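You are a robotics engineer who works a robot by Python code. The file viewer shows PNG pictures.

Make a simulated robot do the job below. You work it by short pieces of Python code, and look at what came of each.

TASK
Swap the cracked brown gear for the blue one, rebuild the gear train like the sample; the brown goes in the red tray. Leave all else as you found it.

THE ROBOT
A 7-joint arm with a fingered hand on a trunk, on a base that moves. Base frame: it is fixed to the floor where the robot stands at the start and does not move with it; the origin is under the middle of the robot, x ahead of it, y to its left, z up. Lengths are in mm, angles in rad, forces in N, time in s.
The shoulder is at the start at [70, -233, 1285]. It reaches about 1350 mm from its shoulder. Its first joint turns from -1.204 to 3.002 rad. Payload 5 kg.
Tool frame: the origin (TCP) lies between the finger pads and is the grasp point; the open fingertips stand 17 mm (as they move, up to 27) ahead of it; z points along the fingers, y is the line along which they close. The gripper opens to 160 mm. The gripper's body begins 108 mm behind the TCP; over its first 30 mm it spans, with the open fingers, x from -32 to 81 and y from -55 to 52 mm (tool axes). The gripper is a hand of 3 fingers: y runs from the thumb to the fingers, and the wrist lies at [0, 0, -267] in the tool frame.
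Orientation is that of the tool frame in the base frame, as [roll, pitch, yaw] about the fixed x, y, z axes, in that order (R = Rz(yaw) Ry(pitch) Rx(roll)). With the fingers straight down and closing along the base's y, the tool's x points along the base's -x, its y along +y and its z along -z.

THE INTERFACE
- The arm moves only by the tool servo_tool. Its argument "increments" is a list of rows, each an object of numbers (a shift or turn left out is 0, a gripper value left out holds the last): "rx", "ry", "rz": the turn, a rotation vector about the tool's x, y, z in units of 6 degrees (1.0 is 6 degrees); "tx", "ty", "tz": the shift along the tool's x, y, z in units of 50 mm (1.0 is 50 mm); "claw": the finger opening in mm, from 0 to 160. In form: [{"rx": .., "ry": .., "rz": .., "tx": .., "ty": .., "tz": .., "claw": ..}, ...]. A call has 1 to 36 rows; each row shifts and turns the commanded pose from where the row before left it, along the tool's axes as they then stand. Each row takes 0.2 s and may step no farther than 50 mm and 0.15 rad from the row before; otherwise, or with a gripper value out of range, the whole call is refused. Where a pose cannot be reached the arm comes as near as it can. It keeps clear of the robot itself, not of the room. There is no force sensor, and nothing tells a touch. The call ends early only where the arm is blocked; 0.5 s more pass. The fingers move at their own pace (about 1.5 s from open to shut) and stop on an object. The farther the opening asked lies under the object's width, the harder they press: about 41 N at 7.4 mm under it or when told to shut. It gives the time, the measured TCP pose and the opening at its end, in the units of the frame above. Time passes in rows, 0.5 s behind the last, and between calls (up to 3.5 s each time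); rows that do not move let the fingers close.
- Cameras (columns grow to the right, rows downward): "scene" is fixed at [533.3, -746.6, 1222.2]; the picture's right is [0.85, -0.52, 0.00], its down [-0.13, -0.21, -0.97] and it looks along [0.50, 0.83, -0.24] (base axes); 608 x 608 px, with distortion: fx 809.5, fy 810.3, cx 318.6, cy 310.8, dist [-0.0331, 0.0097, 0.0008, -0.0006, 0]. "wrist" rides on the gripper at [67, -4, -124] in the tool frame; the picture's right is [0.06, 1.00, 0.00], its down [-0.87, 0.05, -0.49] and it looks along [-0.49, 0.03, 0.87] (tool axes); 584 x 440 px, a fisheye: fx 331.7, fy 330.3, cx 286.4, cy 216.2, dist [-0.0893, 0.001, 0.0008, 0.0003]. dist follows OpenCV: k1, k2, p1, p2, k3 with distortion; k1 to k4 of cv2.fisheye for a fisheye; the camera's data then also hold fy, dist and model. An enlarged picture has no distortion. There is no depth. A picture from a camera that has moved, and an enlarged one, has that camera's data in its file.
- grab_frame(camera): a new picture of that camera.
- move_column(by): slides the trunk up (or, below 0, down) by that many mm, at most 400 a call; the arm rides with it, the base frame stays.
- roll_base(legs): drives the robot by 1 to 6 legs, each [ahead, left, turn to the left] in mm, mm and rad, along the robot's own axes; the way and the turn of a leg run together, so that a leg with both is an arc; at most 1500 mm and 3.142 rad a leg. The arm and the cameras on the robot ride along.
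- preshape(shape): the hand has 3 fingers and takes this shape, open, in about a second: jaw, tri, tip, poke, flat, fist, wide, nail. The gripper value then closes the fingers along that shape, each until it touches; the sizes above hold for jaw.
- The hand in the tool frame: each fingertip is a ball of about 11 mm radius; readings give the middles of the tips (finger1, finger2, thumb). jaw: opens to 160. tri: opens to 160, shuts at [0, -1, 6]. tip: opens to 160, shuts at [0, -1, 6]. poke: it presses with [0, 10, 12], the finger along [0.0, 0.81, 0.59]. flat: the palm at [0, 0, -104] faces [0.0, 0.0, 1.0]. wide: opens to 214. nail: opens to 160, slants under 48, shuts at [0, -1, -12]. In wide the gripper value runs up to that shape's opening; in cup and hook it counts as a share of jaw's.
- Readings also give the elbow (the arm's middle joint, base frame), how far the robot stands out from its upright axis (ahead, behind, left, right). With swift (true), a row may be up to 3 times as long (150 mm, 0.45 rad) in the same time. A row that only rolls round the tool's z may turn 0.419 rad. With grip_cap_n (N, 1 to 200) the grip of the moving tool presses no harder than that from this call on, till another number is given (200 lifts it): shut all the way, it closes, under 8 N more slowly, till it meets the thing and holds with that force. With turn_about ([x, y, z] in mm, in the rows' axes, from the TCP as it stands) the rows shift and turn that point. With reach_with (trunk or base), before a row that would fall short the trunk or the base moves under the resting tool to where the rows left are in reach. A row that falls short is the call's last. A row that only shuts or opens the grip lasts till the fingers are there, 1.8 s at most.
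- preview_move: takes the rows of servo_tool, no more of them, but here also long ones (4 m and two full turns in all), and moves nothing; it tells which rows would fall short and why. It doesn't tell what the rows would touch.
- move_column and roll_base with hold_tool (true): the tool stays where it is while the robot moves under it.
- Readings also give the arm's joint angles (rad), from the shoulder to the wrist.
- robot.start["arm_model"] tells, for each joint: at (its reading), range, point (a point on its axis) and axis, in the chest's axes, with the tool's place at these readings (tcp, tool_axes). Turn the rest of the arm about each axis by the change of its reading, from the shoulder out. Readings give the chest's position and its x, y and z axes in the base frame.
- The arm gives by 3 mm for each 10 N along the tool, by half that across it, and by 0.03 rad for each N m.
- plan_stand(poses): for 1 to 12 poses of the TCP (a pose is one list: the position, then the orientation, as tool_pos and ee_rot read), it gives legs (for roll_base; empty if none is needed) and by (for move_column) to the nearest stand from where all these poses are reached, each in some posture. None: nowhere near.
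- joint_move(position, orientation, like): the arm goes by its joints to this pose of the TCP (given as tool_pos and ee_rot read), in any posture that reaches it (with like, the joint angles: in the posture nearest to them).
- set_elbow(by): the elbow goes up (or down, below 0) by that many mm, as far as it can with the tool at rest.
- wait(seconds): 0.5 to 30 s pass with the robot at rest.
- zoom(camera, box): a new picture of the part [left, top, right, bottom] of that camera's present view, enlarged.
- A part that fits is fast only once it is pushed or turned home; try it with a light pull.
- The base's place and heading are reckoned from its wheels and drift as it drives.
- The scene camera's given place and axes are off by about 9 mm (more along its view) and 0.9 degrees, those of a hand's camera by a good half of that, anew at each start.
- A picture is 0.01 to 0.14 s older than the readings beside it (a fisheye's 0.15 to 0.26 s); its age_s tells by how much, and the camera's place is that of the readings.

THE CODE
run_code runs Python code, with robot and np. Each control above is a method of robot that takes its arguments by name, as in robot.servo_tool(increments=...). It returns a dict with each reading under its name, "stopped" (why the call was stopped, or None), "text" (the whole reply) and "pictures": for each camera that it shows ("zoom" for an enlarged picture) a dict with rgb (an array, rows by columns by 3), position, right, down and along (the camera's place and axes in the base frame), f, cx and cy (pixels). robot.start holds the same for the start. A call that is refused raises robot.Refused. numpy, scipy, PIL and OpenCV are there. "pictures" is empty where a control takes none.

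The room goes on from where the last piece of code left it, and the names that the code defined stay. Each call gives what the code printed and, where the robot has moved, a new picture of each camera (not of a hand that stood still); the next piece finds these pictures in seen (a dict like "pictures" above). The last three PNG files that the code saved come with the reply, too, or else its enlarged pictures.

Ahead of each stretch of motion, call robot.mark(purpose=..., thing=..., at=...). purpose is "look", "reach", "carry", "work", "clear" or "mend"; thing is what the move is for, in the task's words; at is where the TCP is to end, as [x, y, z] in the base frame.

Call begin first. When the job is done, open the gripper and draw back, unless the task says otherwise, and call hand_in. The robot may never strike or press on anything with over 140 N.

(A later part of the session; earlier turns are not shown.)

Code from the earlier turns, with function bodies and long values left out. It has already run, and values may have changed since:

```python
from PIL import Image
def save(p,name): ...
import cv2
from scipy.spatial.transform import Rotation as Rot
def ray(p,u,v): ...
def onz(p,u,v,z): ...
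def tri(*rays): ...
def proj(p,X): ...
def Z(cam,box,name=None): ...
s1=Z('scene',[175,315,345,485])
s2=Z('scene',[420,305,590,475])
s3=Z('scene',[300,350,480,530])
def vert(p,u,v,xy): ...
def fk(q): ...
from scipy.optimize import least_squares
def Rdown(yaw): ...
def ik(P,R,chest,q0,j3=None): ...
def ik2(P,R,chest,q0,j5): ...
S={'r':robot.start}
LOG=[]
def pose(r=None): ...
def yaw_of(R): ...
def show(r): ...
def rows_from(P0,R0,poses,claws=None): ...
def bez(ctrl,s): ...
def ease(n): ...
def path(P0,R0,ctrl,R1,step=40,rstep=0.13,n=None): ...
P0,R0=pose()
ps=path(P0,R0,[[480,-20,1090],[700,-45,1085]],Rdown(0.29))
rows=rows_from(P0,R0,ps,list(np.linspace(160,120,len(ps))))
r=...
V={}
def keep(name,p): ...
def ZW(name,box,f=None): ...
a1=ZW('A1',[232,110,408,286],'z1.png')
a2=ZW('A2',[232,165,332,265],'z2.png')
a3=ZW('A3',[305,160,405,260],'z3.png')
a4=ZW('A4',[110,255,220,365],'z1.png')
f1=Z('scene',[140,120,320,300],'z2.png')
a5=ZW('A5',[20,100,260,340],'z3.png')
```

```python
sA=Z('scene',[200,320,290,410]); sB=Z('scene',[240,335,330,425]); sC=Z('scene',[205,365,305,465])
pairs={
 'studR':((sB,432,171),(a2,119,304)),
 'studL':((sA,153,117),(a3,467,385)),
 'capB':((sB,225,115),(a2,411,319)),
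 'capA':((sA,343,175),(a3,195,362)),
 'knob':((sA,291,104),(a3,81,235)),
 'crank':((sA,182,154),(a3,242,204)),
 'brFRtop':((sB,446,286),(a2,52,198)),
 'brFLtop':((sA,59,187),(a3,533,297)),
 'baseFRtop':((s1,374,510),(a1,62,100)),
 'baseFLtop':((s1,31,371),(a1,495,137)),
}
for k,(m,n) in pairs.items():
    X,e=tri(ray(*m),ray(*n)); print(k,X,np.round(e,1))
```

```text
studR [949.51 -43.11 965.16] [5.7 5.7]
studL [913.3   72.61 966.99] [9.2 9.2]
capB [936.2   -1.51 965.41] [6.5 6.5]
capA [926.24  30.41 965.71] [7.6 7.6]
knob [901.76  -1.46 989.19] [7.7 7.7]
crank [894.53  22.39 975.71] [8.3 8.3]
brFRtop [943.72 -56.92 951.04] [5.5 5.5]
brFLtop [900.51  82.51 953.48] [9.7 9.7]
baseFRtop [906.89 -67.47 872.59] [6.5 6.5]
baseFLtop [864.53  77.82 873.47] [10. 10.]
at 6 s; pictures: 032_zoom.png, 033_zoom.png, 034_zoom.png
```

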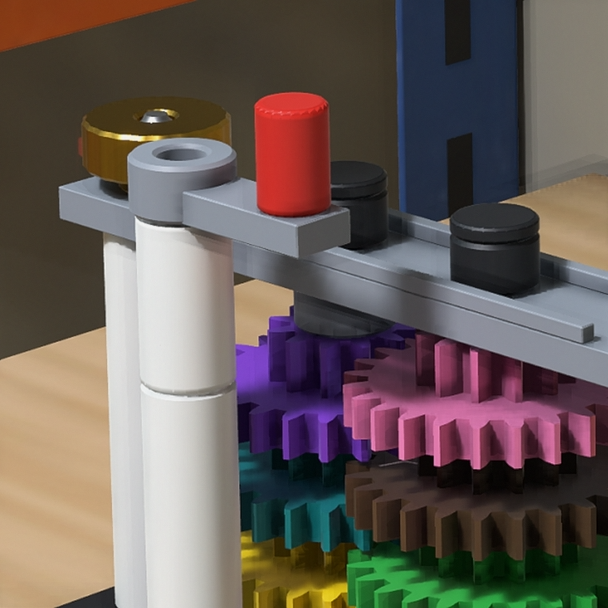

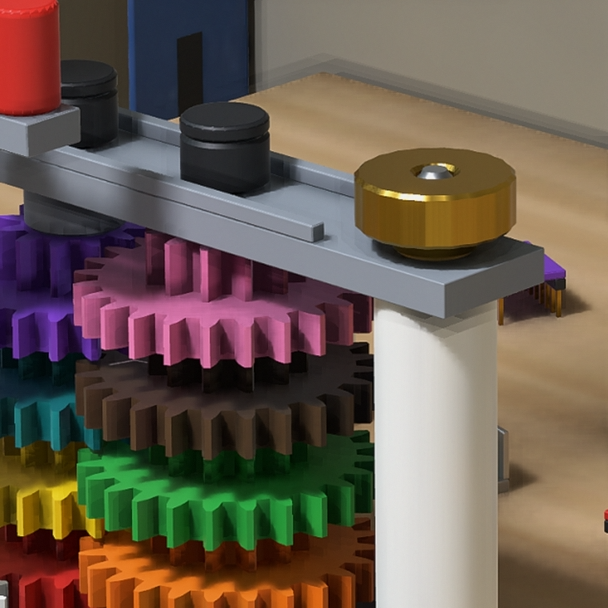

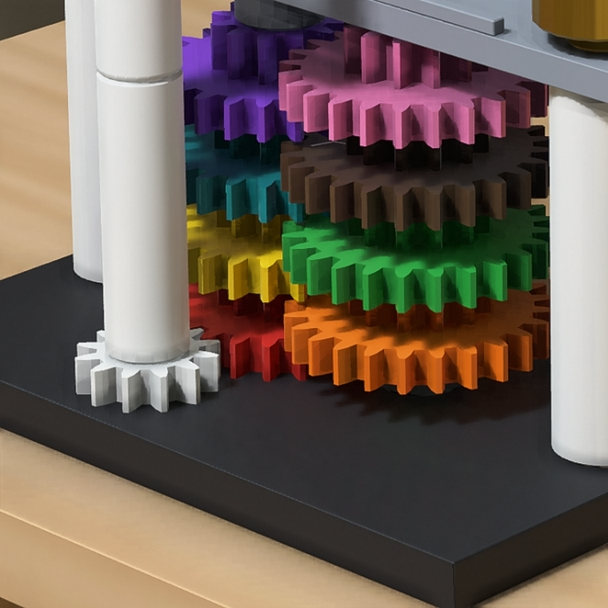

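```python
C={'P':None,'R':None}
def go(ctrl,yaw=None,claw=None,step=40,rstep=0.13,n=None,R1=None,start=None,extra=0,**kw):
    P0,R0=start if start is not None else pose()
    if R1 is None: R1=R0 if yaw is None else Rdown(yaw)
    ps=path(P0,R0,ctrl,R1,step,rstep,n)
    cl=None
    if claw is not None:
        cl=list(np.linspace(C.get('claw',S['r']['width']),claw,len(ps)+1)[1:]) if not isinstance(claw,list) else claw
        C['claw']=cl[-1]
    rows=rows_from(P0,R0,ps,cl)+[{} for _ in range(extra)]
    return show(robot.servo_tool(increments=rows,**kw))
C['claw']=120
robot.mark(purpose='reach',thing='right brass nut of the gear train',at=[950,-43,965])
r=go([[938,-45,1045]],yaw=-0.5,claw=90)
b0=keep('B',robot.grab_frame(camera='wrist')['pictures']['wrist'])
```

```text
t 8.5 stop None P [ 938.   -45.3 1045.5] yaw -0.503 z-axis [   0.1   -0.  -100. ] w 86.5 tips [[15.1, 54.2, 6.0], [-15.5, 53.6, 6.2], [0.5, -54.8, 4.7]] q [2.044, 0.384, -1.993, 1.777, -1.253, 0.372, 1.862]
at 8 s; pictures: scene, wrist
```

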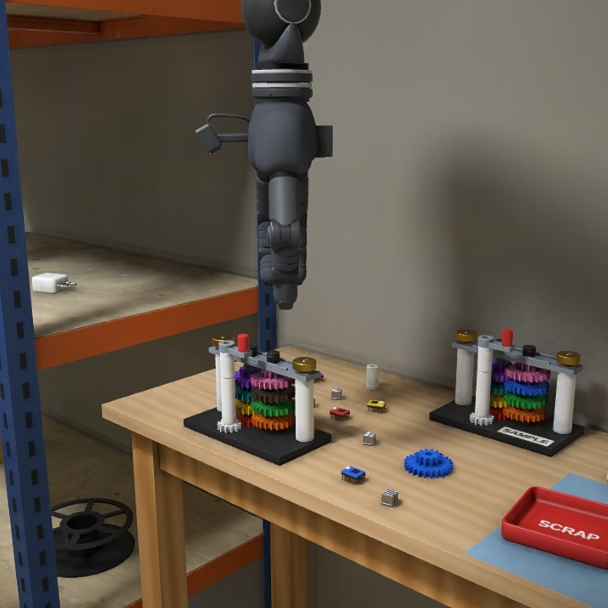

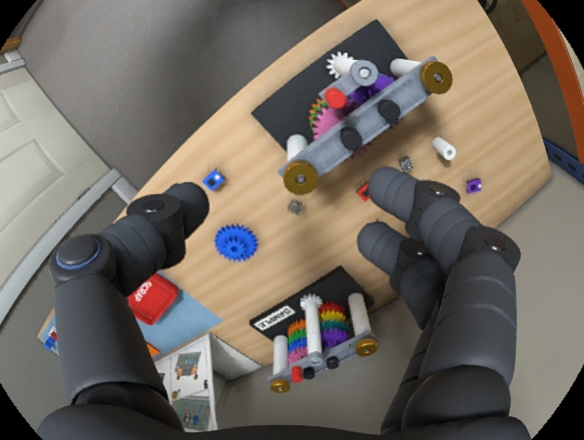

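```python
b1=ZW('B1',[245,95,365,215],'z1.png'); b2=ZW('B2',[340,10,460,130],'z2.png'); b3=ZW('B3',[190,160,310,280],'z3.png')
```

```text
at 8 s; pictures: z1.png, z2.png, z3.png
```

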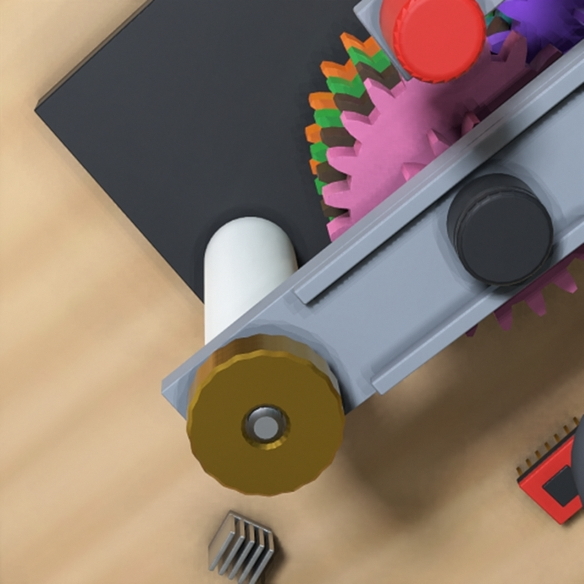

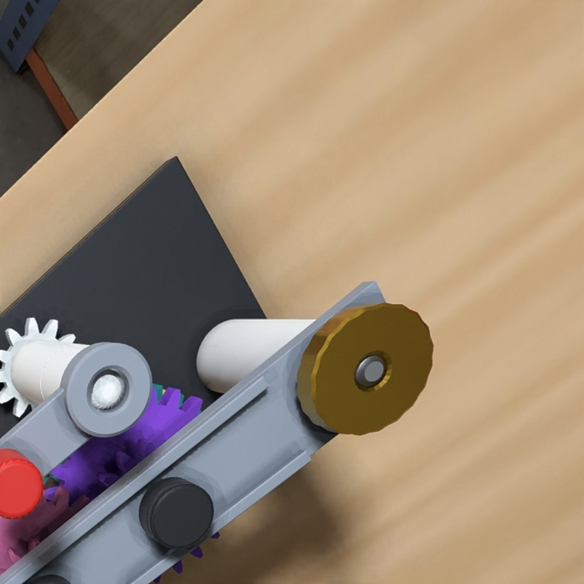

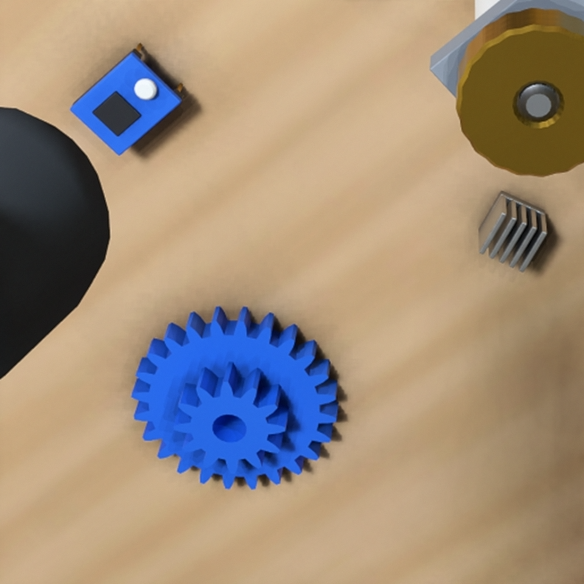

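```python
b4=ZW('B4',[245,260,385,400],'z1.png'); b5=ZW('B5',[390,115,490,215],'z2.png'); fB=Z('scene',[235,215,335,315],'z3.png')
```

```text
at 8 s; pictures: z1.png, z2.png, z3.png
```

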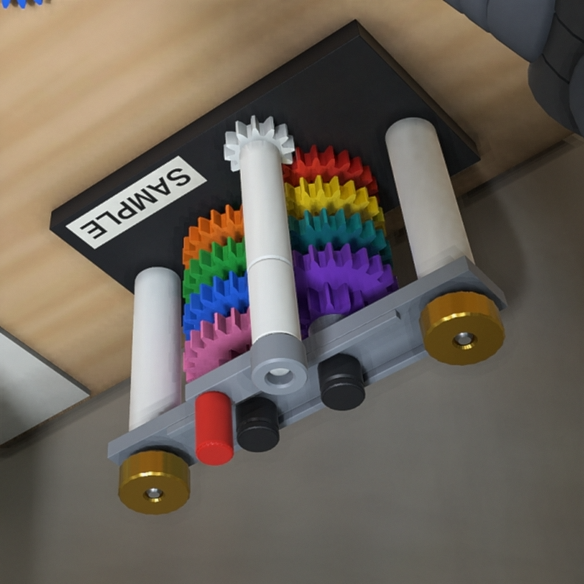

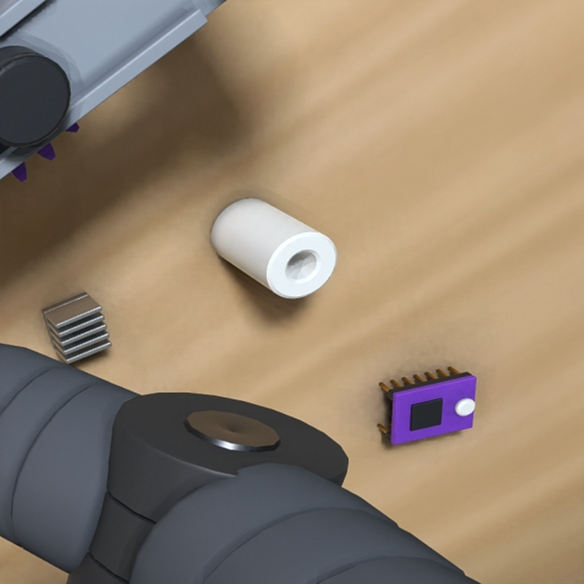

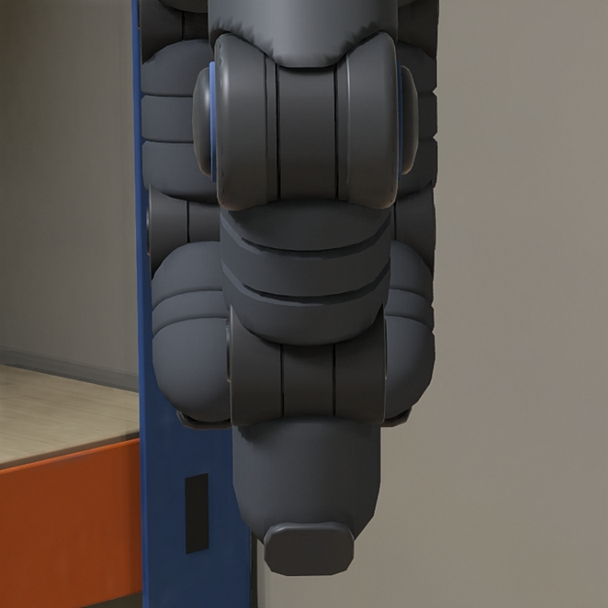

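```python
OBS=[]  # (point, view, pic, u, v, sigma)
def ob(pt,view,pic,u,v,s=1.2): OBS.append((pt,view,pic,float(u),float(v),s))
D={
'studR':[('A',a2,119,304),('B',b1,265,427),('S',sB,433,169)],
'studL':[('A',a3,467,385),('B',b2,372,370),('S',sA,154,115)],
'capB':[('A',a2,411,319),('B',b1,504,237),('S',sB,225,115)],
'capA':[('A',a3,195,362),('B',b2,181,517),('S',sA,343,175)],
'knob':[('A',a3,81,235),('B',b1,440,36),('S',sA,291,104)],
'crank':[('A',a3,242,204),('B',b2,108,390),('S',sA,182,154)],
'brFR':[('A',a2,52,198),('B',b1,161,391),('S',sB,446,286)],
'brFL':[('A',a3,533,297),('B',b2,377,281),('S',sA,59,187)],
'baseFR':[('A',a1,62,100),('B',b1,34,109),('S',s1,374,510)],
'baseFL':[('A',a1,495,137),('B',b2,177,156),('S',s1,31,371)],
'bluechip':[('A',a5,474,186),('B',b3,145,89),('S',s3,161,397)],
'bluehole':[('B',b3,229,428),('S',s3,434,350)],
'sStudL':[('A',a4,471,397),('B',b4,464,339),('S',s2,164,97)],
'sStudR':[('B',b4,153,493),('S',s2,529,176)],
'sCrank':[('A',a4,301,343),('B',b4,278,377),('S',s2,235,117)],
'spacer2':[('A',a1,371,498),('B',b5,302,265)],
'redchip':[('A',a2,287,452),('S',s3,117,196)],
}
for k,l in D.items():
    for (vw,p,u,v) in l: ob(k,vw,p,u,v)
def camR(p):
    M=np.array([p['right'],p['down'],p['along']],float).T
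    U,_,Vt=np.linalg.svd(M); return U@Vt
CAL={'w':np.zeros(6),'s':np.zeros(6)}; VOFF={}; PT={}
def corr(p,kind,w=None,vo=None):
    w=CAL[kind] if w is None else w
    R=camR(p); o=np.array(p['position'],float)+R@w[:3]; R2=R@Rot.from_rotvec(w[3:]).as_matrix()
    if vo is not None:
        o=o+vo[:3]; R2=Rot.from_rotvec(vo[3:]).as_matrix()@R2
    q=dict(p); q['position']=o; q['right'],q['down'],q['along']=R2.T; return q
def kind(p): return 's' if abs(p['position'][1]+746.6)<0.5 else 'w'
def cc(p): return corr(p,kind(p))
SAMEZ=[('studR','studL'),('capA','capB'),('brFR','brFL'),('baseFR','baseFL'),('studL','sStudL'),('studR','sStudR')]
EXTRA=[]
def ba(verbose=True):
    pts=sorted({o[0] for o in OBS}); vs=sorted({o[1] for o in OBS}-{'S'})
    X0=[]
    for k in pts:
        X0.append(PT[k] if k in PT else tri(*[ray(cc(o[2]),o[3],o[4]) for o in OBS if o[0]==k])[0])
    x0=np.r_[CAL['w'],CAL['s'],np.zeros(6*len(vs)),np.ravel(X0)]
    def unpack(x):
        return x[:6],x[6:12],{v:x[12+6*i:18+6*i] for i,v in enumerate(vs)},{k:x[12+6*len(vs)+3*i:15+6*len(vs)+3*i] for i,k in enumerate(pts)}
    def f(x):
        w,s,vo,X=unpack(x); e=[]; cache={}
        for (k,vw,p,u,v,sg) in OBS:
            if id(p) not in cache: cache[id(p)]=corr(p,'s',s) if vw=='S' else corr(p,'w',w,vo[vw])
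            e+=list((proj(cache[id(p)],X[k])[0]-[u,v])/sg)
        e+=list(w[:3]/3.5)+list(w[3:]/0.006)+list(s[:3]/7)+list(s[3:]/0.011)
        for v in vs: e+=list(vo[v][:3]/0.3)+list(vo[v][3:]/0.0012)
        for a,b in SAMEZ:
            if a in X and b in X: e.append((X[a][2]-X[b][2])/0.15)
        for g in EXTRA: e+=list(g(X,w,s))
        return np.array(e)
    s=least_squares(f,x0,x_scale='jac',loss='soft_l1',f_scale=2)
    w,sv,vo,X=unpack(s.x); CAL['w']=w;CAL['s']=sv;VOFF.update(vo);PT.update(X)
    cov=np.linalg.inv(s.jac.T@s.jac); sd=unpack(np.sqrt(np.diag(cov)))
    if verbose:
        print('w',w[:3],w[3:]*1000,'sd',sd[0][:3],sd[0][3:]*1000);print('s',sv[:3],sv[3:]*1000)
        for v in vs: print(v,vo[v][:3],vo[v][3:]*1000)
        for k in pts: print(k,X[k],sd[3][k])
        res=s.fun[:2*len(OBS)].reshape(-1,2); print('rms',np.sqrt((res**2).mean()))
        for o,r_ in zip(OBS,res):
            if np.abs(r_).max()>2: print('  big',o[0],o[1],r_)
ba()
```

```text
w [-0.03 -1.81 -1.39] [ 1.05 -4.52 -7.83] sd [1.28 1.91 2.94] [2.14 3.68 5.11]
s [ 0.36 -1.42 18.02] [-11.62  18.99   4.24]
A [-0.03 -0.01  0.39] [ 0.52 -1.64 -1.72]
B [ 0.02 -0.   -0.39] [0.37 1.85 2.03]
baseFL [874.01  74.52 865.25] [1.39 2.62 4.94]
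baseFR [915.02 -73.02 865.25] [0.92 1.15 4.93]
bluechip [ 958.37 -132.56  867.33] [1.17 1.09 4.91]
bluehole [1040.25 -157.32  871.57] [2.01 1.37 4.88]
brFL [913.09  84.95 940.56] [1.39 2.68 4.29]
brFR [954.18 -60.89 940.53] [1.1  1.17 4.29]
capA [939.43  31.64 952.46] [1.25 2.06 4.2 ]
capB [948.91  -1.84 952.51] [1.19 1.7  4.2 ]
crank [905.85  22.28 963.91] [1.11 1.92 4.11]
knob [913.24  -2.24 977.28] [1.02 1.65 4.01]
redchip [1034.63    6.05  867.05] [2.09 2.06 4.98]
sCrank [1155.06 -112.16  963.92] [3.33 1.69 4.14]
sStudL [1175.62  -58.42  953.72] [3.6  1.95 4.2 ]
sStudR [1210.33 -180.68  953.8 ] [4.04 2.12 4.19]
spacer2 [1020.79   93.79  884.9 ] [3.39 3.42 6.71]
studL [926.77  75.63 953.72] [1.37 2.56 4.19]
studR [961.43 -45.91 953.78] [1.18 1.29 4.19]
rms 0.5199599613137141
at 8 s; pictures: none, as the robot has not moved
```

```python
from PIL import ImageDraw
def overlay(p,items,name,cal=True):
    q=cc(p) if cal else p
    im=Image.fromarray(np.asarray(p['rgb']).astype('uint8')).convert('RGB'); d=ImageDraw.Draw(im)
    for it in items:
        uv=proj(q,it)
        if len(uv)==1:
            u,v=uv[0]; d.line([u-5,v,u+5,v],fill=(0,255,0)); d.line([u,v-5,u,v+5],fill=(0,255,0))
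        else:
            for u,v in uv: d.ellipse([u-.8,v-.8,u+.8,v+.8],fill=(0,255,0))
    im.save(name)
def ballring(p,c,r=11,n=48):
    o=cc(p)['position']; d=c-o; L=np.linalg.norm(d); d=d/L
    a=np.cross(d,[0.3,0.5,0.8]);a/=np.linalg.norm(a);b=np.cross(d,a)
    t=np.linspace(0,2*np.pi,n,endpoint=False); rr=r*np.sqrt(1-(r/L)**2)
    return c-d*r*r/L+rr*(np.outer(np.cos(t),a)+np.outer(np.sin(t),b))
def ring(c,r,n=48):
    t=np.linspace(0,2*np.pi,n,endpoint=False); return np.array(c)+r*np.stack([np.cos(t),np.sin(t),0*t],1)
def tips(r=None):
    r=r or S['r']; P,R=pose(r); return [P+R@np.array(t) for t in r['fingertips']]
tB=tips(); tA=tips(LOG[1])
t1=ZW('Bt',[140,160,230,250]); t2=ZW('Bf',[345,160,455,270])
overlay(t1,[ballring(t1,c) for c in tB],'z1.png'); overlay(t2,[ballring(t2,c) for c in tB],'z2.png')
im=overlay(f1,[ballring(f1,c) for c in tA],'za.png'); overlay(fB,[ballring(fB,c) for c in tB],'zb.png')
Image.fromarray(np.hstack([np.array(Image.open('za.png')),np.array(Image.open('zb.png'))])).save('z3.png')
```

```text
at 8 s; pictures: za.png, zb.png, z3.png
```

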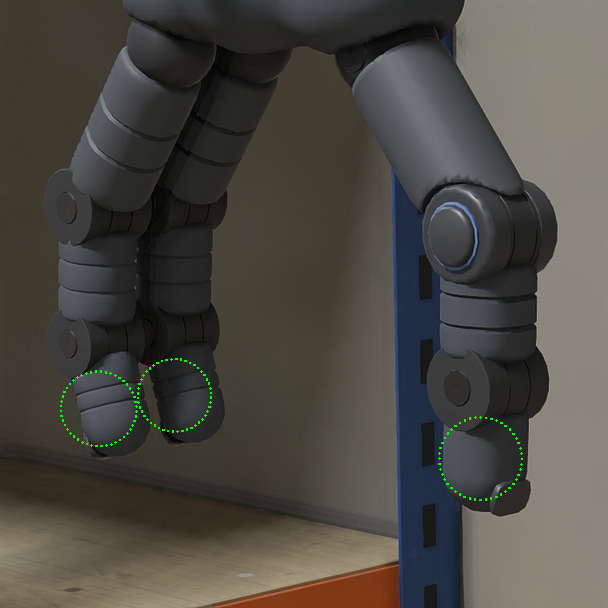

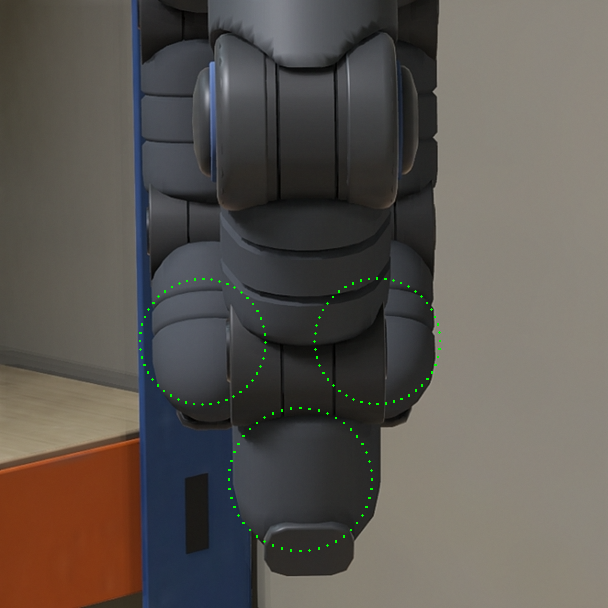

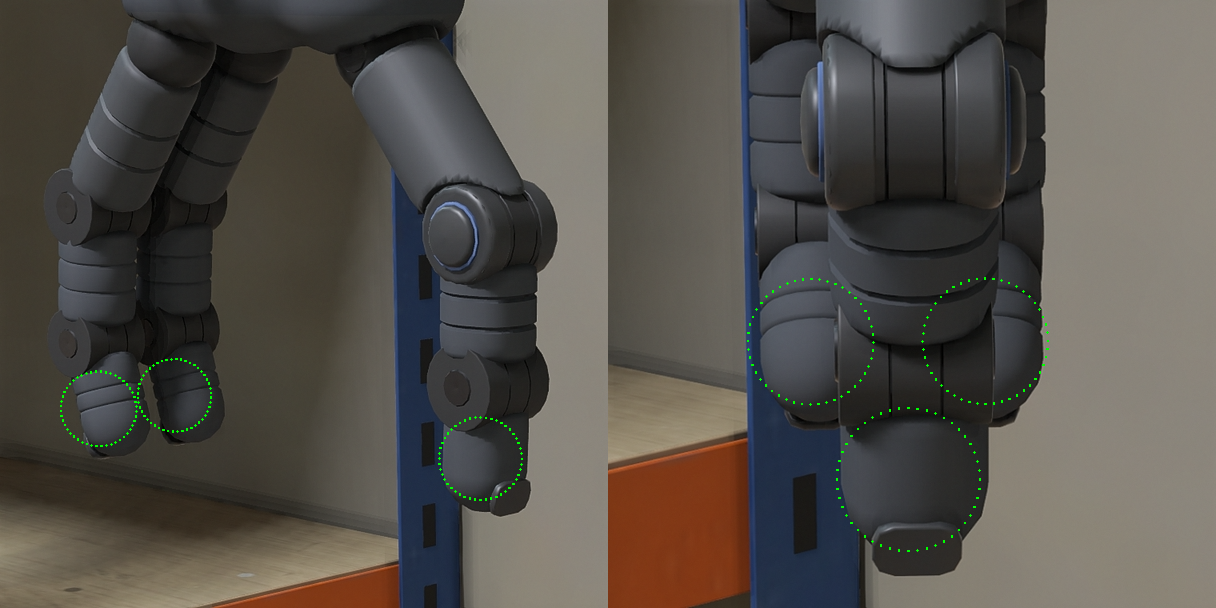

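View /workdir/runs/start0/z1.png

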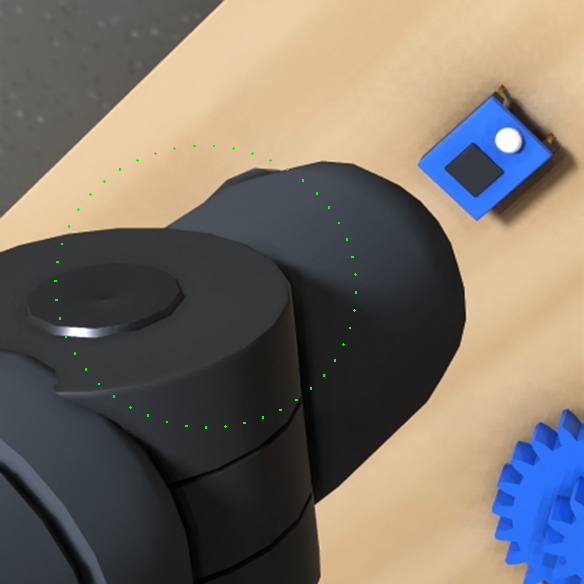

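View /workdir/runs/start0/z2.png

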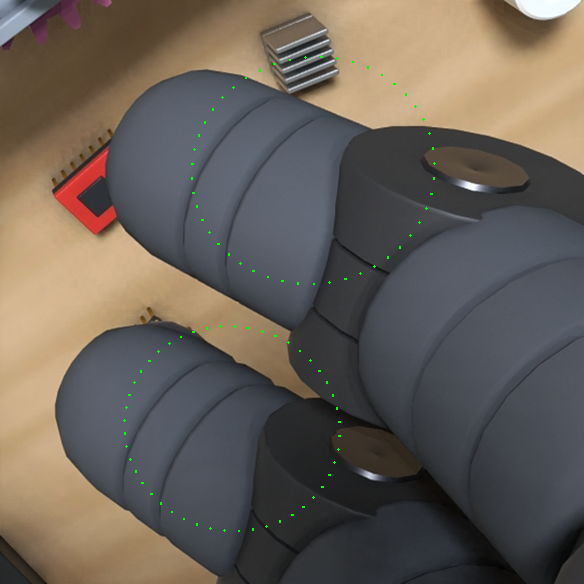

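```python
g=robot.grab_frame(camera='wrist'); print(g['text']); print(g.keys())
g2=robot.preview_move(increments=[{}]); print(g2['text']); print(tB)
print(LOG[-1]['text'])
```

```text
taken
dict_keys(['stopped', 'text', 'taken', 'pictures'])
every row is in reach
fingertips at the last pose, as now bent (base frame): [[951.0, 8.0, 1039.0], [977.0, -6.0, 1039.0], [912.0, -95.0, 1040.0]]
[array([ 950.88,    9.47, 1039.51]), array([ 977.41,   -5.8 , 1039.34]), array([ 911.17,  -93.08, 1040.78])]
clock: 8.5
tool_pos: [938.0, -45.3, 1045.5]
ee_rot: [-3.142, 0.001, 2.639]
width: 86.5
shape: jaw
fingertips: [[15.1, 54.2, 6.0], [-15.5, 53.6, 6.2], [0.5, -54.8, 4.7]]
joint angles: [2.044, 0.384, -1.993, 1.777, -1.253, 0.372, 1.862]
elbow: [728.0, -410.5, 1512.6]
joints allow a turn about the tool's z of: [1.047, -5.061]
trunk travel left (down, up): [-675.0, 265.0]
robot x, y, heading: [179.3, 0.6, 0.002]
stands out: [827.0, 280.0, 280.0, 503.0]
chest position: [184.6, -2.2, 1281.8]
chest axes: [[1.0, 0.0, -0.005], [0.0, 1.0, 0.0027], [0.005, -0.0027, 1.0]]
at 8 s; pictures: scene, wrist
```

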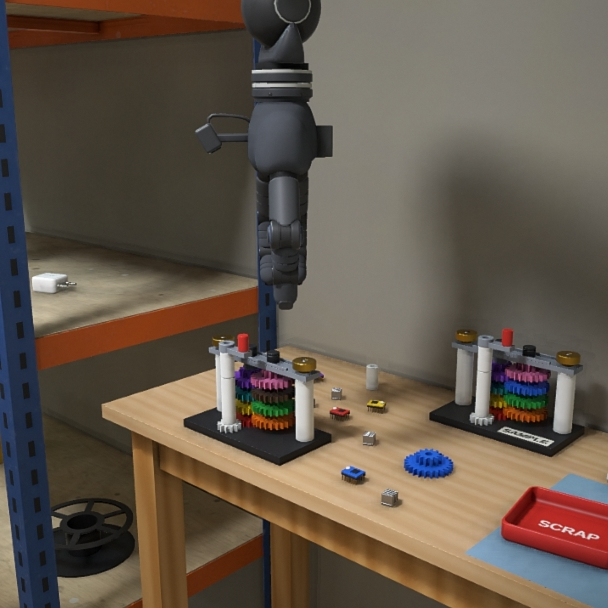

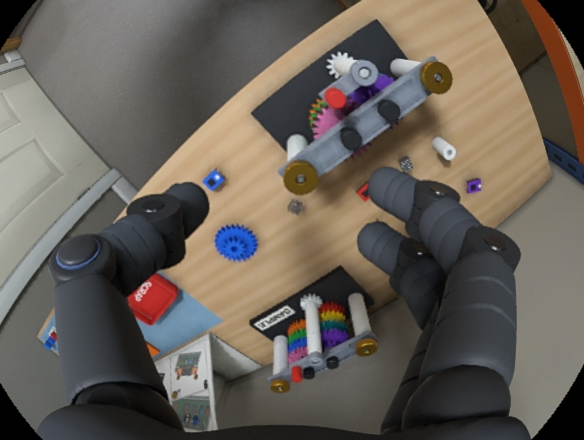

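```python
r=show(robot.wait(seconds=0.5))
tB=tips()
t1=ZW('Bt',[140,160,230,250]); t2=ZW('Bf',[345,160,455,270])
overlay(t1,[ballring(t1,c) for c in tB],'z1.png'); overlay(t2,[ballring(t2,c) for c in tB],'z2.png')
overlay(V['A']['p'],[ballring(V['A']['p'],c) for c in tA],'z3.png')
```

```text
t 9.0 stop None P [ 938.   -45.4 1045.5] yaw -0.502 z-axis [   0.3   -0.2 -100. ] w 89.0 tips [[14.1, 54.9, 6.6], [-15.1, 55.0, 5.9], [-0.3, -57.0, 4.8]] q [2.044, 0.384, -1.995, 1.777, -1.253, 0.372, 1.862]
at 9 s; pictures: scene, wrist, z1.png, z2.png, z3.png
```

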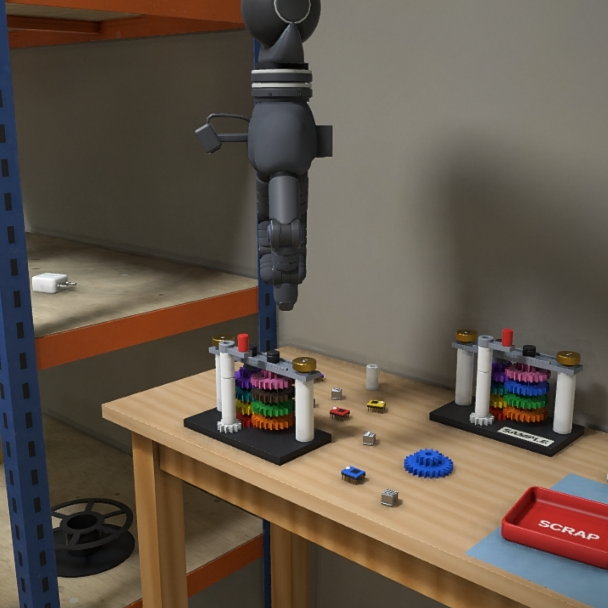

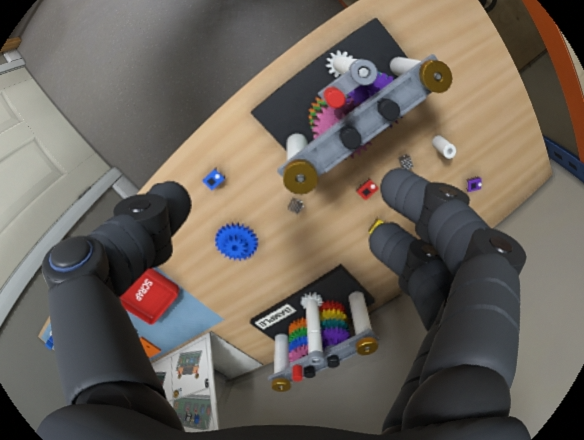

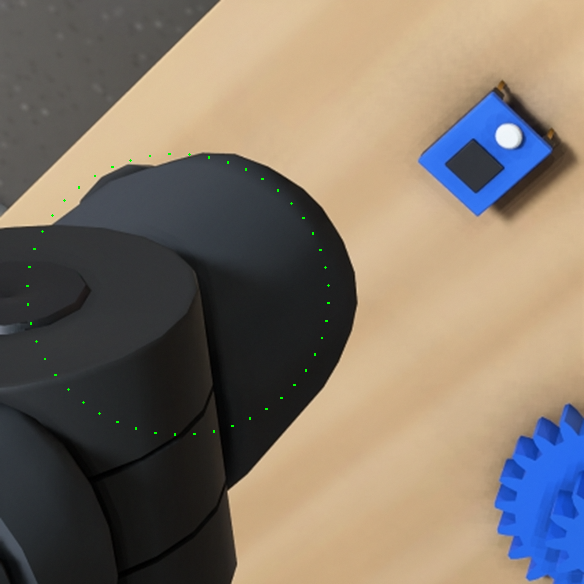

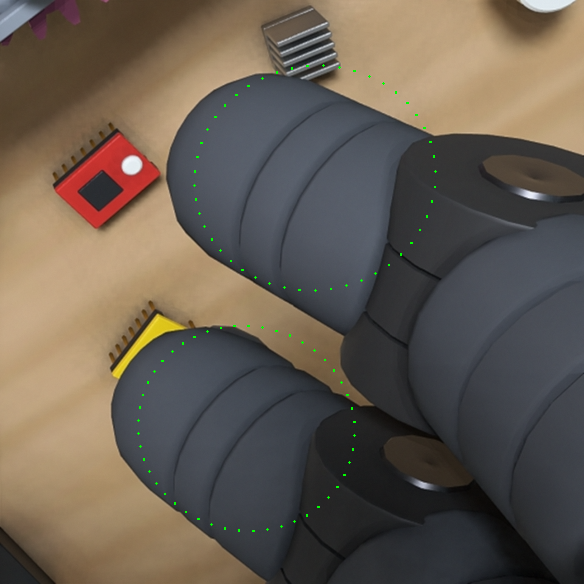

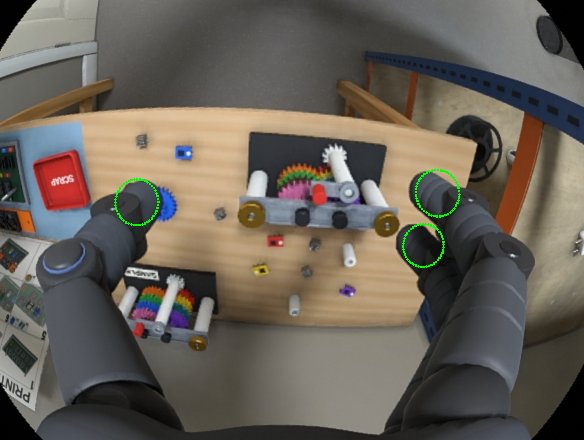

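```python
def gray(p): return np.asarray(p['rgb']).astype(np.float32)
def track(pa,u,v,pb,h=22,srch=30,guess=None):
    A=gray(pa);B=gray(pb); pad=h+srch+2
    A=cv2.copyMakeBorder(A,pad,pad,pad,pad,cv2.BORDER_REPLICATE);B=cv2.copyMakeBorder(B,pad,pad,pad,pad,cv2.BORDER_REPLICATE)
    gu,gv=guess if guess is not None else (u,v)
    t=cv2.getRectSubPix(A,(2*h+1,2*h+1),(u+pad,v+pad)); s=cv2.getRectSubPix(B,(2*(h+srch)+1,)*2,(gu+pad,gv+pad))
    m=cv2.matchTemplate(s,t,cv2.TM_CCOEFF_NORMED); _,mx,_,(i,j)=cv2.minMaxLoc(m)
    def sub(a,b,c): return 0.5*(a-c)/(a-2*b+c)
    di=sub(*m[j,i-1:i+2]) if 0<i<m.shape[1]-1 else 0; dj=sub(*m[j-1:j+2,i]) if 0<j<m.shape[0]-1 else 0
    return gu+i+di-srch,gv+j+dj-srch,mx
new={id(b1):ZW('B1',[245,95,365,215]),id(b2):ZW('B2',[340,10,460,130]),id(b3):ZW('B3',[190,160,310,280]),id(b4):ZW('B4',[245,260,385,400]),id(b5):ZW('B5',[390,115,490,215])}
for i,o in enumerate(OBS):
    if o[1]=='B':
        u,v,m=track(o[2],o[3],o[4],new[id(o[2])]); print(o[0],round(u-o[3],1),round(v-o[4],1),round(m,2)); OBS[i]=(o[0],'B',new[id(o[2])],u,v,o[5])
fB=Z('scene',[235,215,335,315],'z3.png')
im=Image.fromarray(f1['rgb']).crop((60,330,260,480)).resize((1000,750),Image.LANCZOS); im.save('z1.png')
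im=Image.fromarray(f1['rgb']).crop((410,400,560,530)).resize((750,650),Image.LANCZOS); im.save('z2.png')
```

```text
studR -1.4 -2.9 0.99
studL -0.1 -4.9 0.99
capB 20.9 10.1 0.29
capA -1.1 -3.1 0.94
knob 20.0 17.3 0.29
crank -2.0 -3.0 1.0
brFR -1.3 -2.9 0.99
brFL -0.3 -5.3 0.99
baseFR -1.6 -4.4 0.99
baseFL -0.9 -6.8 1.0
bluechip 0.0 -3.6 0.99
bluehole 2.0 -4.6 0.99
sStudL 1.5 -5.2 0.96
sStudR 3.1 -6.1 0.99
sCrank 2.0 -5.1 0.99
spacer2 1.7 -7.0 0.99
at 9 s; pictures: z3.png, z1.png, z2.png
```

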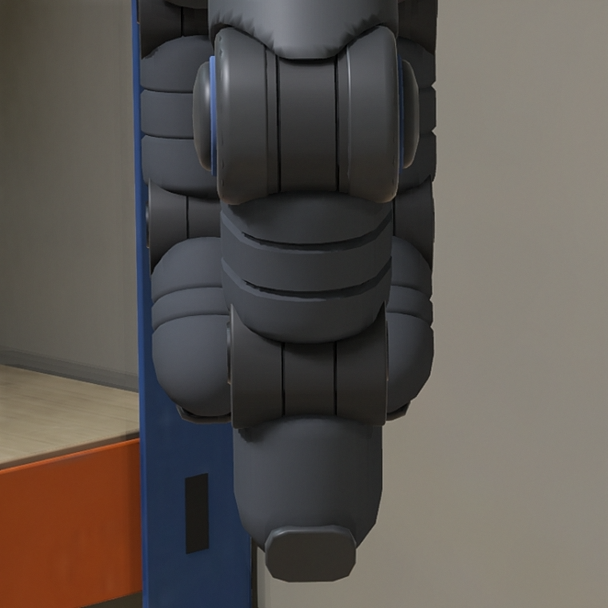

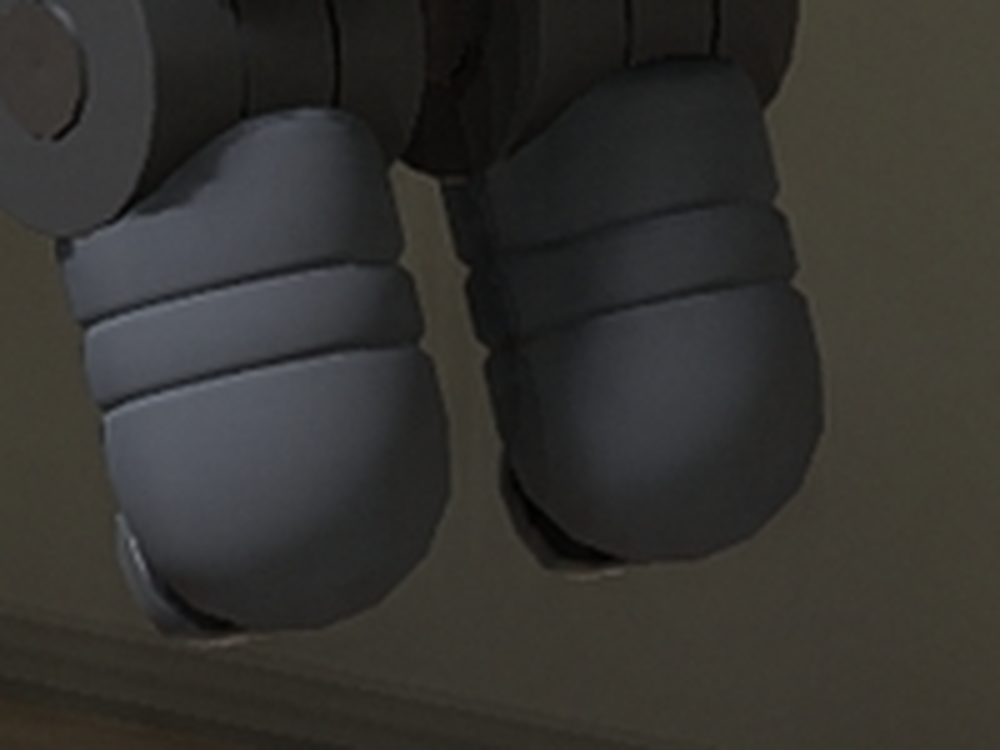

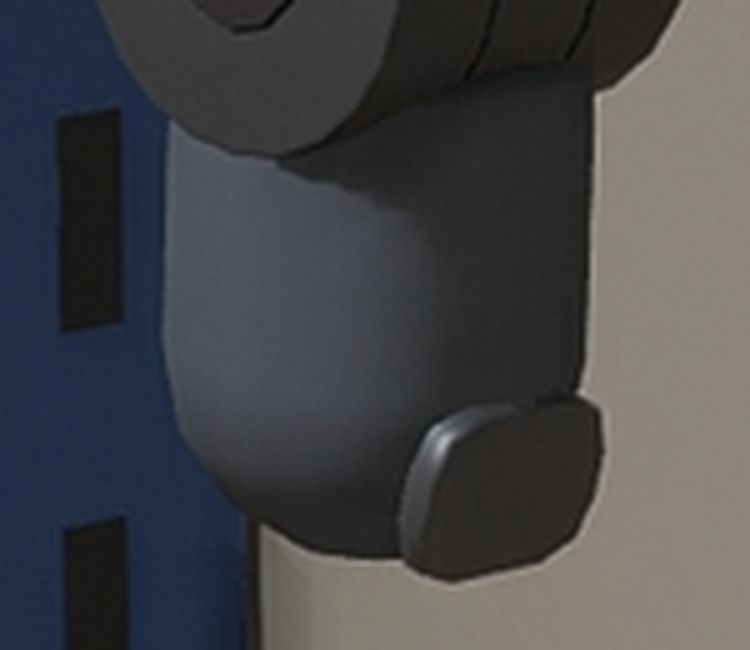

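```python
for i,o in enumerate(OBS):
    if o[1]=='B' and o[0]=='capB': OBS[i]=('capB','B',o[2],504-1.3,237-3,1.5)
    if o[1]=='B' and o[0]=='knob': OBS[i]=('knob','B',o[2],440-2,36-3,1.5)
rA=LOG[1]; rB=LOG[-1]
SIL=[ # (reading, tip idx, pic, pts)
 (rB,2,t1,[(205,152),(265,163),(305,190),(343,240),(357,300),(350,335)]),
 (rB,0,t2,[(258,73),(215,87),(185,118),(167,172),(177,220)]),
 (rB,1,t2,[(190,329),(150,343),(122,372),(111,410),(120,452)]),
 (rA,0,f1,[(60+u/5,330+v/5) for u,v in [(451,470),(435,545),(385,600),(320,627),(240,630),(150,570)]]),
 (rA,1,f1,[(60+u/5,330+v/5) for u,v in [(824,410),(805,480),(760,535),(690,561),(620,558)]]),
 (rA,2,f1,[(410+u/5,400+v/5) for u,v in [(163,340),(180,430),(245,505),(310,545),(390,558),(585,350)]]),
 (rB,2,fB,[(233,480),(241,520),(258,545),(383,480),(375,522),(358,547)]),
 (rB,0,fB,[(151,360),(160,388),(180,408),(215,416)]),
 (rB,1,fB,[(434,355),(428,382),(410,401),(390,410)]),
]
def silfit(w,s,par):
    # par: dy finger, dy thumb, dz finger, dz thumb, r finger, r thumb
    e=[]
    for rd,i,p,pts in SIL:
        P,R=pose(rd); t=np.array(rd['fingertips'][i],float); t[0]=[15,-15,0][i]; t[2]=[6,6,5][i]
        if i<2: t[1]=np.mean([rd['fingertips'][0][1],rd['fingertips'][1][1]])+par[0]; t[2]+=par[2]; rr=par[4]
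        else: t[1]+=par[1]; t[2]+=par[3]; rr=par[5]
        c=P+R@t; q=corr(p,'s',s) if kind(p)=='s' else corr(p,'w',w)
        for u,v in pts:
            o,d=ray(q,u,v); e.append((np.linalg.norm(np.cross(c-o,d))-rr)/0.5)
    return e
def g(X,w,s):
    par=np.r_[X['_p1'],X['_p2']]
    return silfit(w,s,par)+[par[0]/3,par[1]/3,par[2]/0.7,par[3]/0.7,(par[4]-10.5)/0.5,(par[5]-11.6)/0.5]
PT['_p1']=np.zeros(3);PT['_p2']=np.array([0,10.5,11.6])
FREE=['_p1','_p2']
import inspect
def ba(verbose=True,only=None):
    pts=sorted({o[0] for o in OBS})+FREE; vs=sorted({o[1] for o in OBS}-{'S'})
    X0=[PT[k] if k in PT else tri(*[ray(cc(o[2]),o[3],o[4]) for o in OBS if o[0]==k])[0] for k in pts]
    x0=np.r_[CAL['w'],CAL['s'],np.zeros(6*len(vs)),np.ravel(X0)]
    def unpack(x):
        return x[:6],x[6:12],{v:x[12+6*i:18+6*i] for i,v in enumerate(vs)},{k:x[12+6*len(vs)+3*i:15+6*len(vs)+3*i] for i,k in enumerate(pts)}
    def f(x):
        w,s,vo,X=unpack(x); e=[]; cache={}
        for (k,vw,p,u,v,sg) in OBS:
            if id(p) not in cache: cache[id(p)]=corr(p,'s',s) if vw=='S' else corr(p,'w',w,vo[vw])
            e+=list((proj(cache[id(p)],X[k])[0]-[u,v])/sg)
        e+=list(w[:3]/3.5)+list(w[3:]/0.006)+list(s[:3]/9)+list(s[3:]/0.012)
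        for v in vs: e+=list(vo[v][:3]/0.3)+list(vo[v][3:]/0.0012)
        for a,b in SAMEZ:
            if a in X and b in X: e.append((X[a][2]-X[b][2])/0.15)
        for g in EXTRA: e+=list(g(X,w,s))
        return np.array(e)
    s=least_squares(f,x0,x_scale='jac',loss='soft_l1',f_scale=2,max_nfev=30)
    w,sv,vo,X=unpack(s.x); CAL['w']=w;CAL['s']=sv;VOFF.update(vo);PT.update(X)
    cov=np.linalg.inv(s.jac.T@s.jac); sd=unpack(np.sqrt(np.diag(cov)))
    if verbose:
        print('w',w[:3],w[3:]*1000,'sd',sd[0][:3],sd[0][3:]*1000);print('s',sv[:3],sv[3:]*1000)
        for v in vs: print(v,vo[v][:3],vo[v][3:]*1000)
        for k in pts:
            if only is None or k in only: print(k,X[k],sd[3][k])
        res=s.fun[:2*len(OBS)].reshape(-1,2); print('rms',np.sqrt((res**2).mean()),'cost',s.cost)
        for o,r_ in zip(OBS,res):
            if np.abs(r_).max()>2: print('  big',o[0],o[1],r_)
EXTRA[:]=[g]
ba()
print(np.round(silfit(CAL['w'],CAL['s'],np.r_[PT['_p1'],PT['_p2']]),1))
```

```text
w [ 0.1  -2.63 -7.7 ] [-4.04 -3.26 -6.39] sd [0.69 0.46 1.01] [1.98 2.51 2.32]
s [ 0.55 -3.64 -5.56] [-12.4   18.59   3.82]
A [-0.75  0.09  0.9 ] [ 0.49 -0.19  0.56]
B [ 0.28 -0.05 -0.55] [0.25 0.25 0.07]
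baseFL [871.7   78.46 862.25] [0.53 1.25 1.21]
baseFR [914.16 -73.05 862.25] [0.5  0.68 1.21]
bluechip [ 958.89 -134.11  864.29] [0.66 0.68 1.22]
bluehole [1043.25 -159.4   868.54] [1.   0.75 1.2 ]
brFL [911.76  89.03 939.79] [0.47 1.22 0.88]
brFR [954.17 -60.71 939.77] [0.48 0.59 0.87]
capA [938.85  34.19 952.08] [0.46 0.93 0.84]
capB [948.72  -0.17 952.13] [0.46 0.78 0.83]
crank [904.29  24.41 963.92] [0.35 0.88 0.81]
knob [911.95  -0.68 977.61] [0.33 0.76 0.76]
redchip [1037.3     8.56  863.91] [1.02 1.   1.29]
sCrank [1161.11 -113.06  963.61] [1.49 0.77 0.87]
sStudL [1182.24  -57.75  953.28] [1.63 0.87 0.83]
sStudR [1218.24 -183.35  953.34] [1.85 0.94 0.83]
spacer2 [1022.35   98.6   883.07] [2.79 2.41 4.93]
studL [925.82  79.46 953.29] [0.46 1.15 0.82]
studR [961.59 -45.38 953.35] [0.48 0.62 0.82]
_p1 [-1.76 -0.01  0.34] [0.83 0.44 0.56]
_p2 [-0.17 10.42 11.7 ] [0.55 0.25 0.2 ]
rms 0.5328112159400638 cost 31.51950612251454
[-0.   0.3 -0.1 -0.1  0.1 -0.2  0.2  0.6 -0.  -0.4 -0.5 -0.6 -0.3 -0.2 -0.4 -0.7  0.3  0.8  0.6  0.1  0.3 -0.6  0.4  0.6  0.9  0.3 -0.1 -0.3  0.2 -0.1  0.6
  1.1  0.   1.1 -0.5 -0.8  0.5 -0.8 -0.7  0.4  0.1 -0.  -0.2 -0.2 -0.2 -0.7 -0.8]
at 9 s; pictures: none, as the robot has not moved
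```

```python
def zfront(p,u,v,c,r):
    # z where the ray meets the near side of a vertical cylinder
    o,d=ray(cc(p),u,v); a=d[:2]@d[:2]; b=2*d[:2]@(o[:2]-c[:2]); k=(o[:2]-c[:2])@(o[:2]-c[:2])-r*r
    t=(-b-np.sqrt(b*b-4*a*k))/(2*a); return (o+t*d)[2]
def rad(p,u,v,c):
    o,d=ray(cc(p),u,v); n=np.array([-d[1],d[0]]); n/=np.linalg.norm(n); return (c[:2]-o[:2])@n
cR=PT['studR']
print('nut radius',rad(sB,355,210,cR),rad(sB,516,205,cR))
print('top face front',zfront(sB,437,191,cR,12.2),'knurl top',zfront(sB,437,197,cR,13),'knurl bottom',zfront(sB,437,247,cR,13),'collar bottom',zfront(sB,437,261,cR,7))
cB=PT['capB'];cA=PT['capA']
print('cap r',rad(sB,181,150,cB),rad(sB,270,150,cB),'cap bottom',zfront(sB,225,193,cB,7.2))
print('pink r',rad(sB,73,290,cB))
for n,(u,v) in dict(pinktop=(243,328),pinkbot=(243,366),brtop=(248,420),brbot=(248,458),grtop=(232,512),grbot=(232,550)).items(): print(n,zfront(sB,u,v,cB,26))
print('bridge bottom',vert(cc(sB),446,316,PT['brFR']),'base bottom',vert(cc(s1),375,539,PT['baseFR']))
print('bridge back right',onz(cc(sB),543,247,PT['brFR'][2]))
print('rail',vert(cc(sB),314,228,onz(cc(sB),314,242,939.8)))
print('post r',rad(sB,374,400,cR),rad(sB,498,400,cR))
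cK=PT['crank']; print('crank col r',rad(sA,137,260,cK),rad(sA,233,260,cK),'hub',rad(sA,128,180,cK),rad(sA,237,165,cK),'hub bottom',zfront(sA,160,224,cK,9))
overlay(sB,[ring([cR[0],cR[1],z],13) for z in (952.7,944.5)]+[ring(cB,7.2)],'z1.png')
```

```text
nut radius -12.572594927936436 13.061590776455706
top face front 953.8136027348012 knurl top 953.0929870087659 knurl bottom 944.8250981310171 collar bottom 940.4005846586153
cap r -7.1003934424743935 7.5416739318969075 cap bottom 941.2641891526337
pink r -25.317313590676953
pinktop 924.5594424644894
pinkbot 918.0564775536163
brtop 908.7218841558997
brbot 902.1590412822719
grtop 892.9188608207933
grbot 886.2949136444101
bridge bottom [954.32 -60.8  934.77] base bottom [914.3  -73.12 852.98]
bridge back right [977.13 -53.33 939.77]
rail [947.38 -31.76 942.17]
post r -9.755382630068107 10.1759844039393
crank col r -7.7637059567532685 7.897949153448389 hub -8.811278759124907 8.966197874222328 hub bottom 954.6865788240112
at 9 s; pictures: z1.png
```

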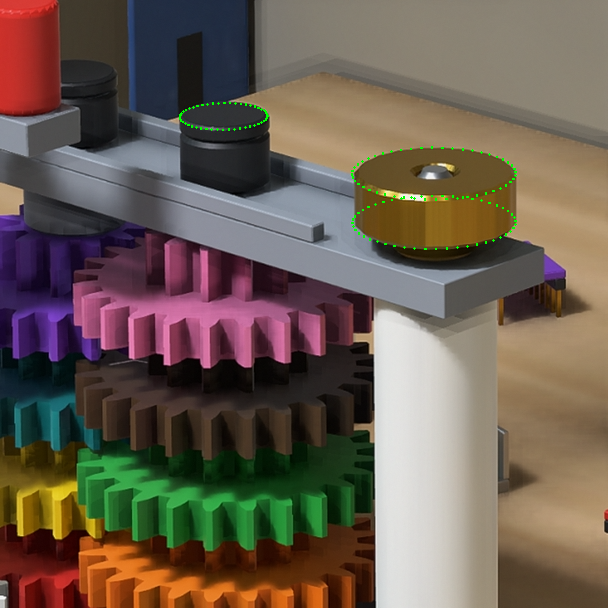

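```python
def go(ctrl,yaw=None,claw=None,step=40,rstep=0.13,n=None,R1=None,start=None,extra=2,**kw):
    P0,R0=start if start is not None else pose()
    if R1 is None: R1=R0 if yaw is None else Rdown(yaw)
    ps=path(P0,R0,ctrl,R1,step,rstep,n)
    cl=None if claw is None else [claw]+[None]*(len(ps)-1)
    rows=rows_from(P0,R0,ps,cl)+[{} for _ in range(extra)]
    r=show(robot.servo_tool(increments=rows,**kw)); print('  err',pose()[0]-ps[-1][0]); return r
def tcp_for(c,yaw,off,z):
    P=np.array([c[0],c[1],0.])-Rdown(yaw)@np.array([off[0],off[1],0.]); P[2]=z; return P
YB=np.arctan2(*(PT['studL']-PT['studR'])[[1,0]])-np.pi/2; print(YB)
Y0=YB-np.pi/2
r=go([tcp_for(PT['studR'],Y0,(0,2),1010),tcp_for(PT['studR'],Y0,(0,2),985)],yaw=Y0,claw=38)
```

```text
0.27909158830787617
t 11.2 stop None P [958.9 -46.7 985.3] yaw -1.289 z-axis [  -0.7    0.1 -100. ] w 37.5 tips [[14.9, 28.4, 6.0], [-15.2, 28.9, 6.2], [0.1, -31.5, 4.6]] q [1.958, 0.37, -2.012, 1.719, -1.229, 0.316, 2.611]
  err [-0.77 -0.77  0.3 ]
at 11 s; pictures: scene, wrist
```

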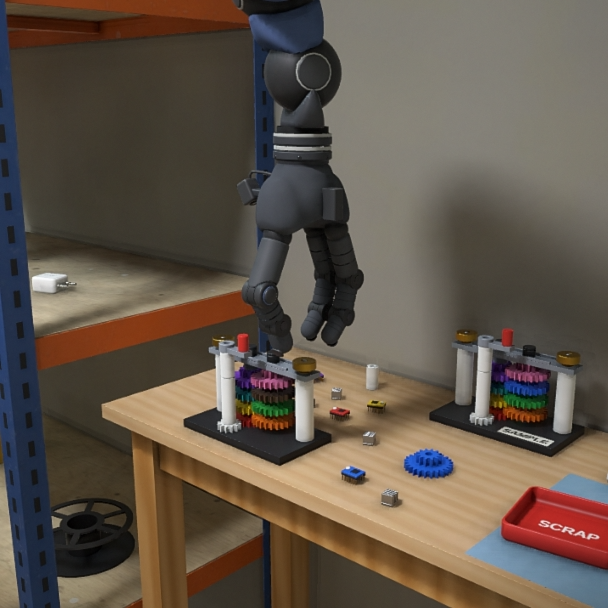

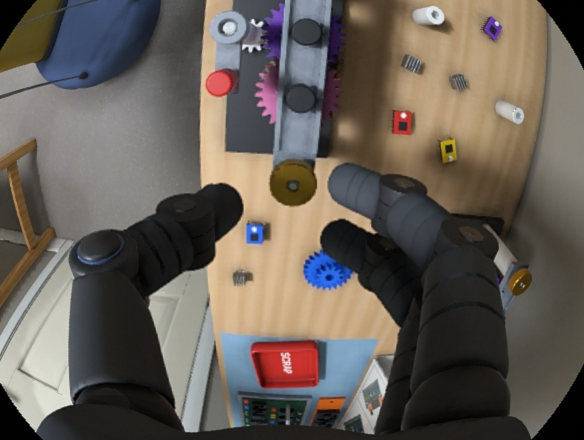

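```python
c1=ZW('C1',[230,120,350,240],'z1.png'); c2=ZW('C2',[195,0,345,150],'z2.png'); fC=Z('scene',[245,290,345,390],'z3.png')
```

```text
at 11 s; pictures: z1.png, z2.png, z3.png
```

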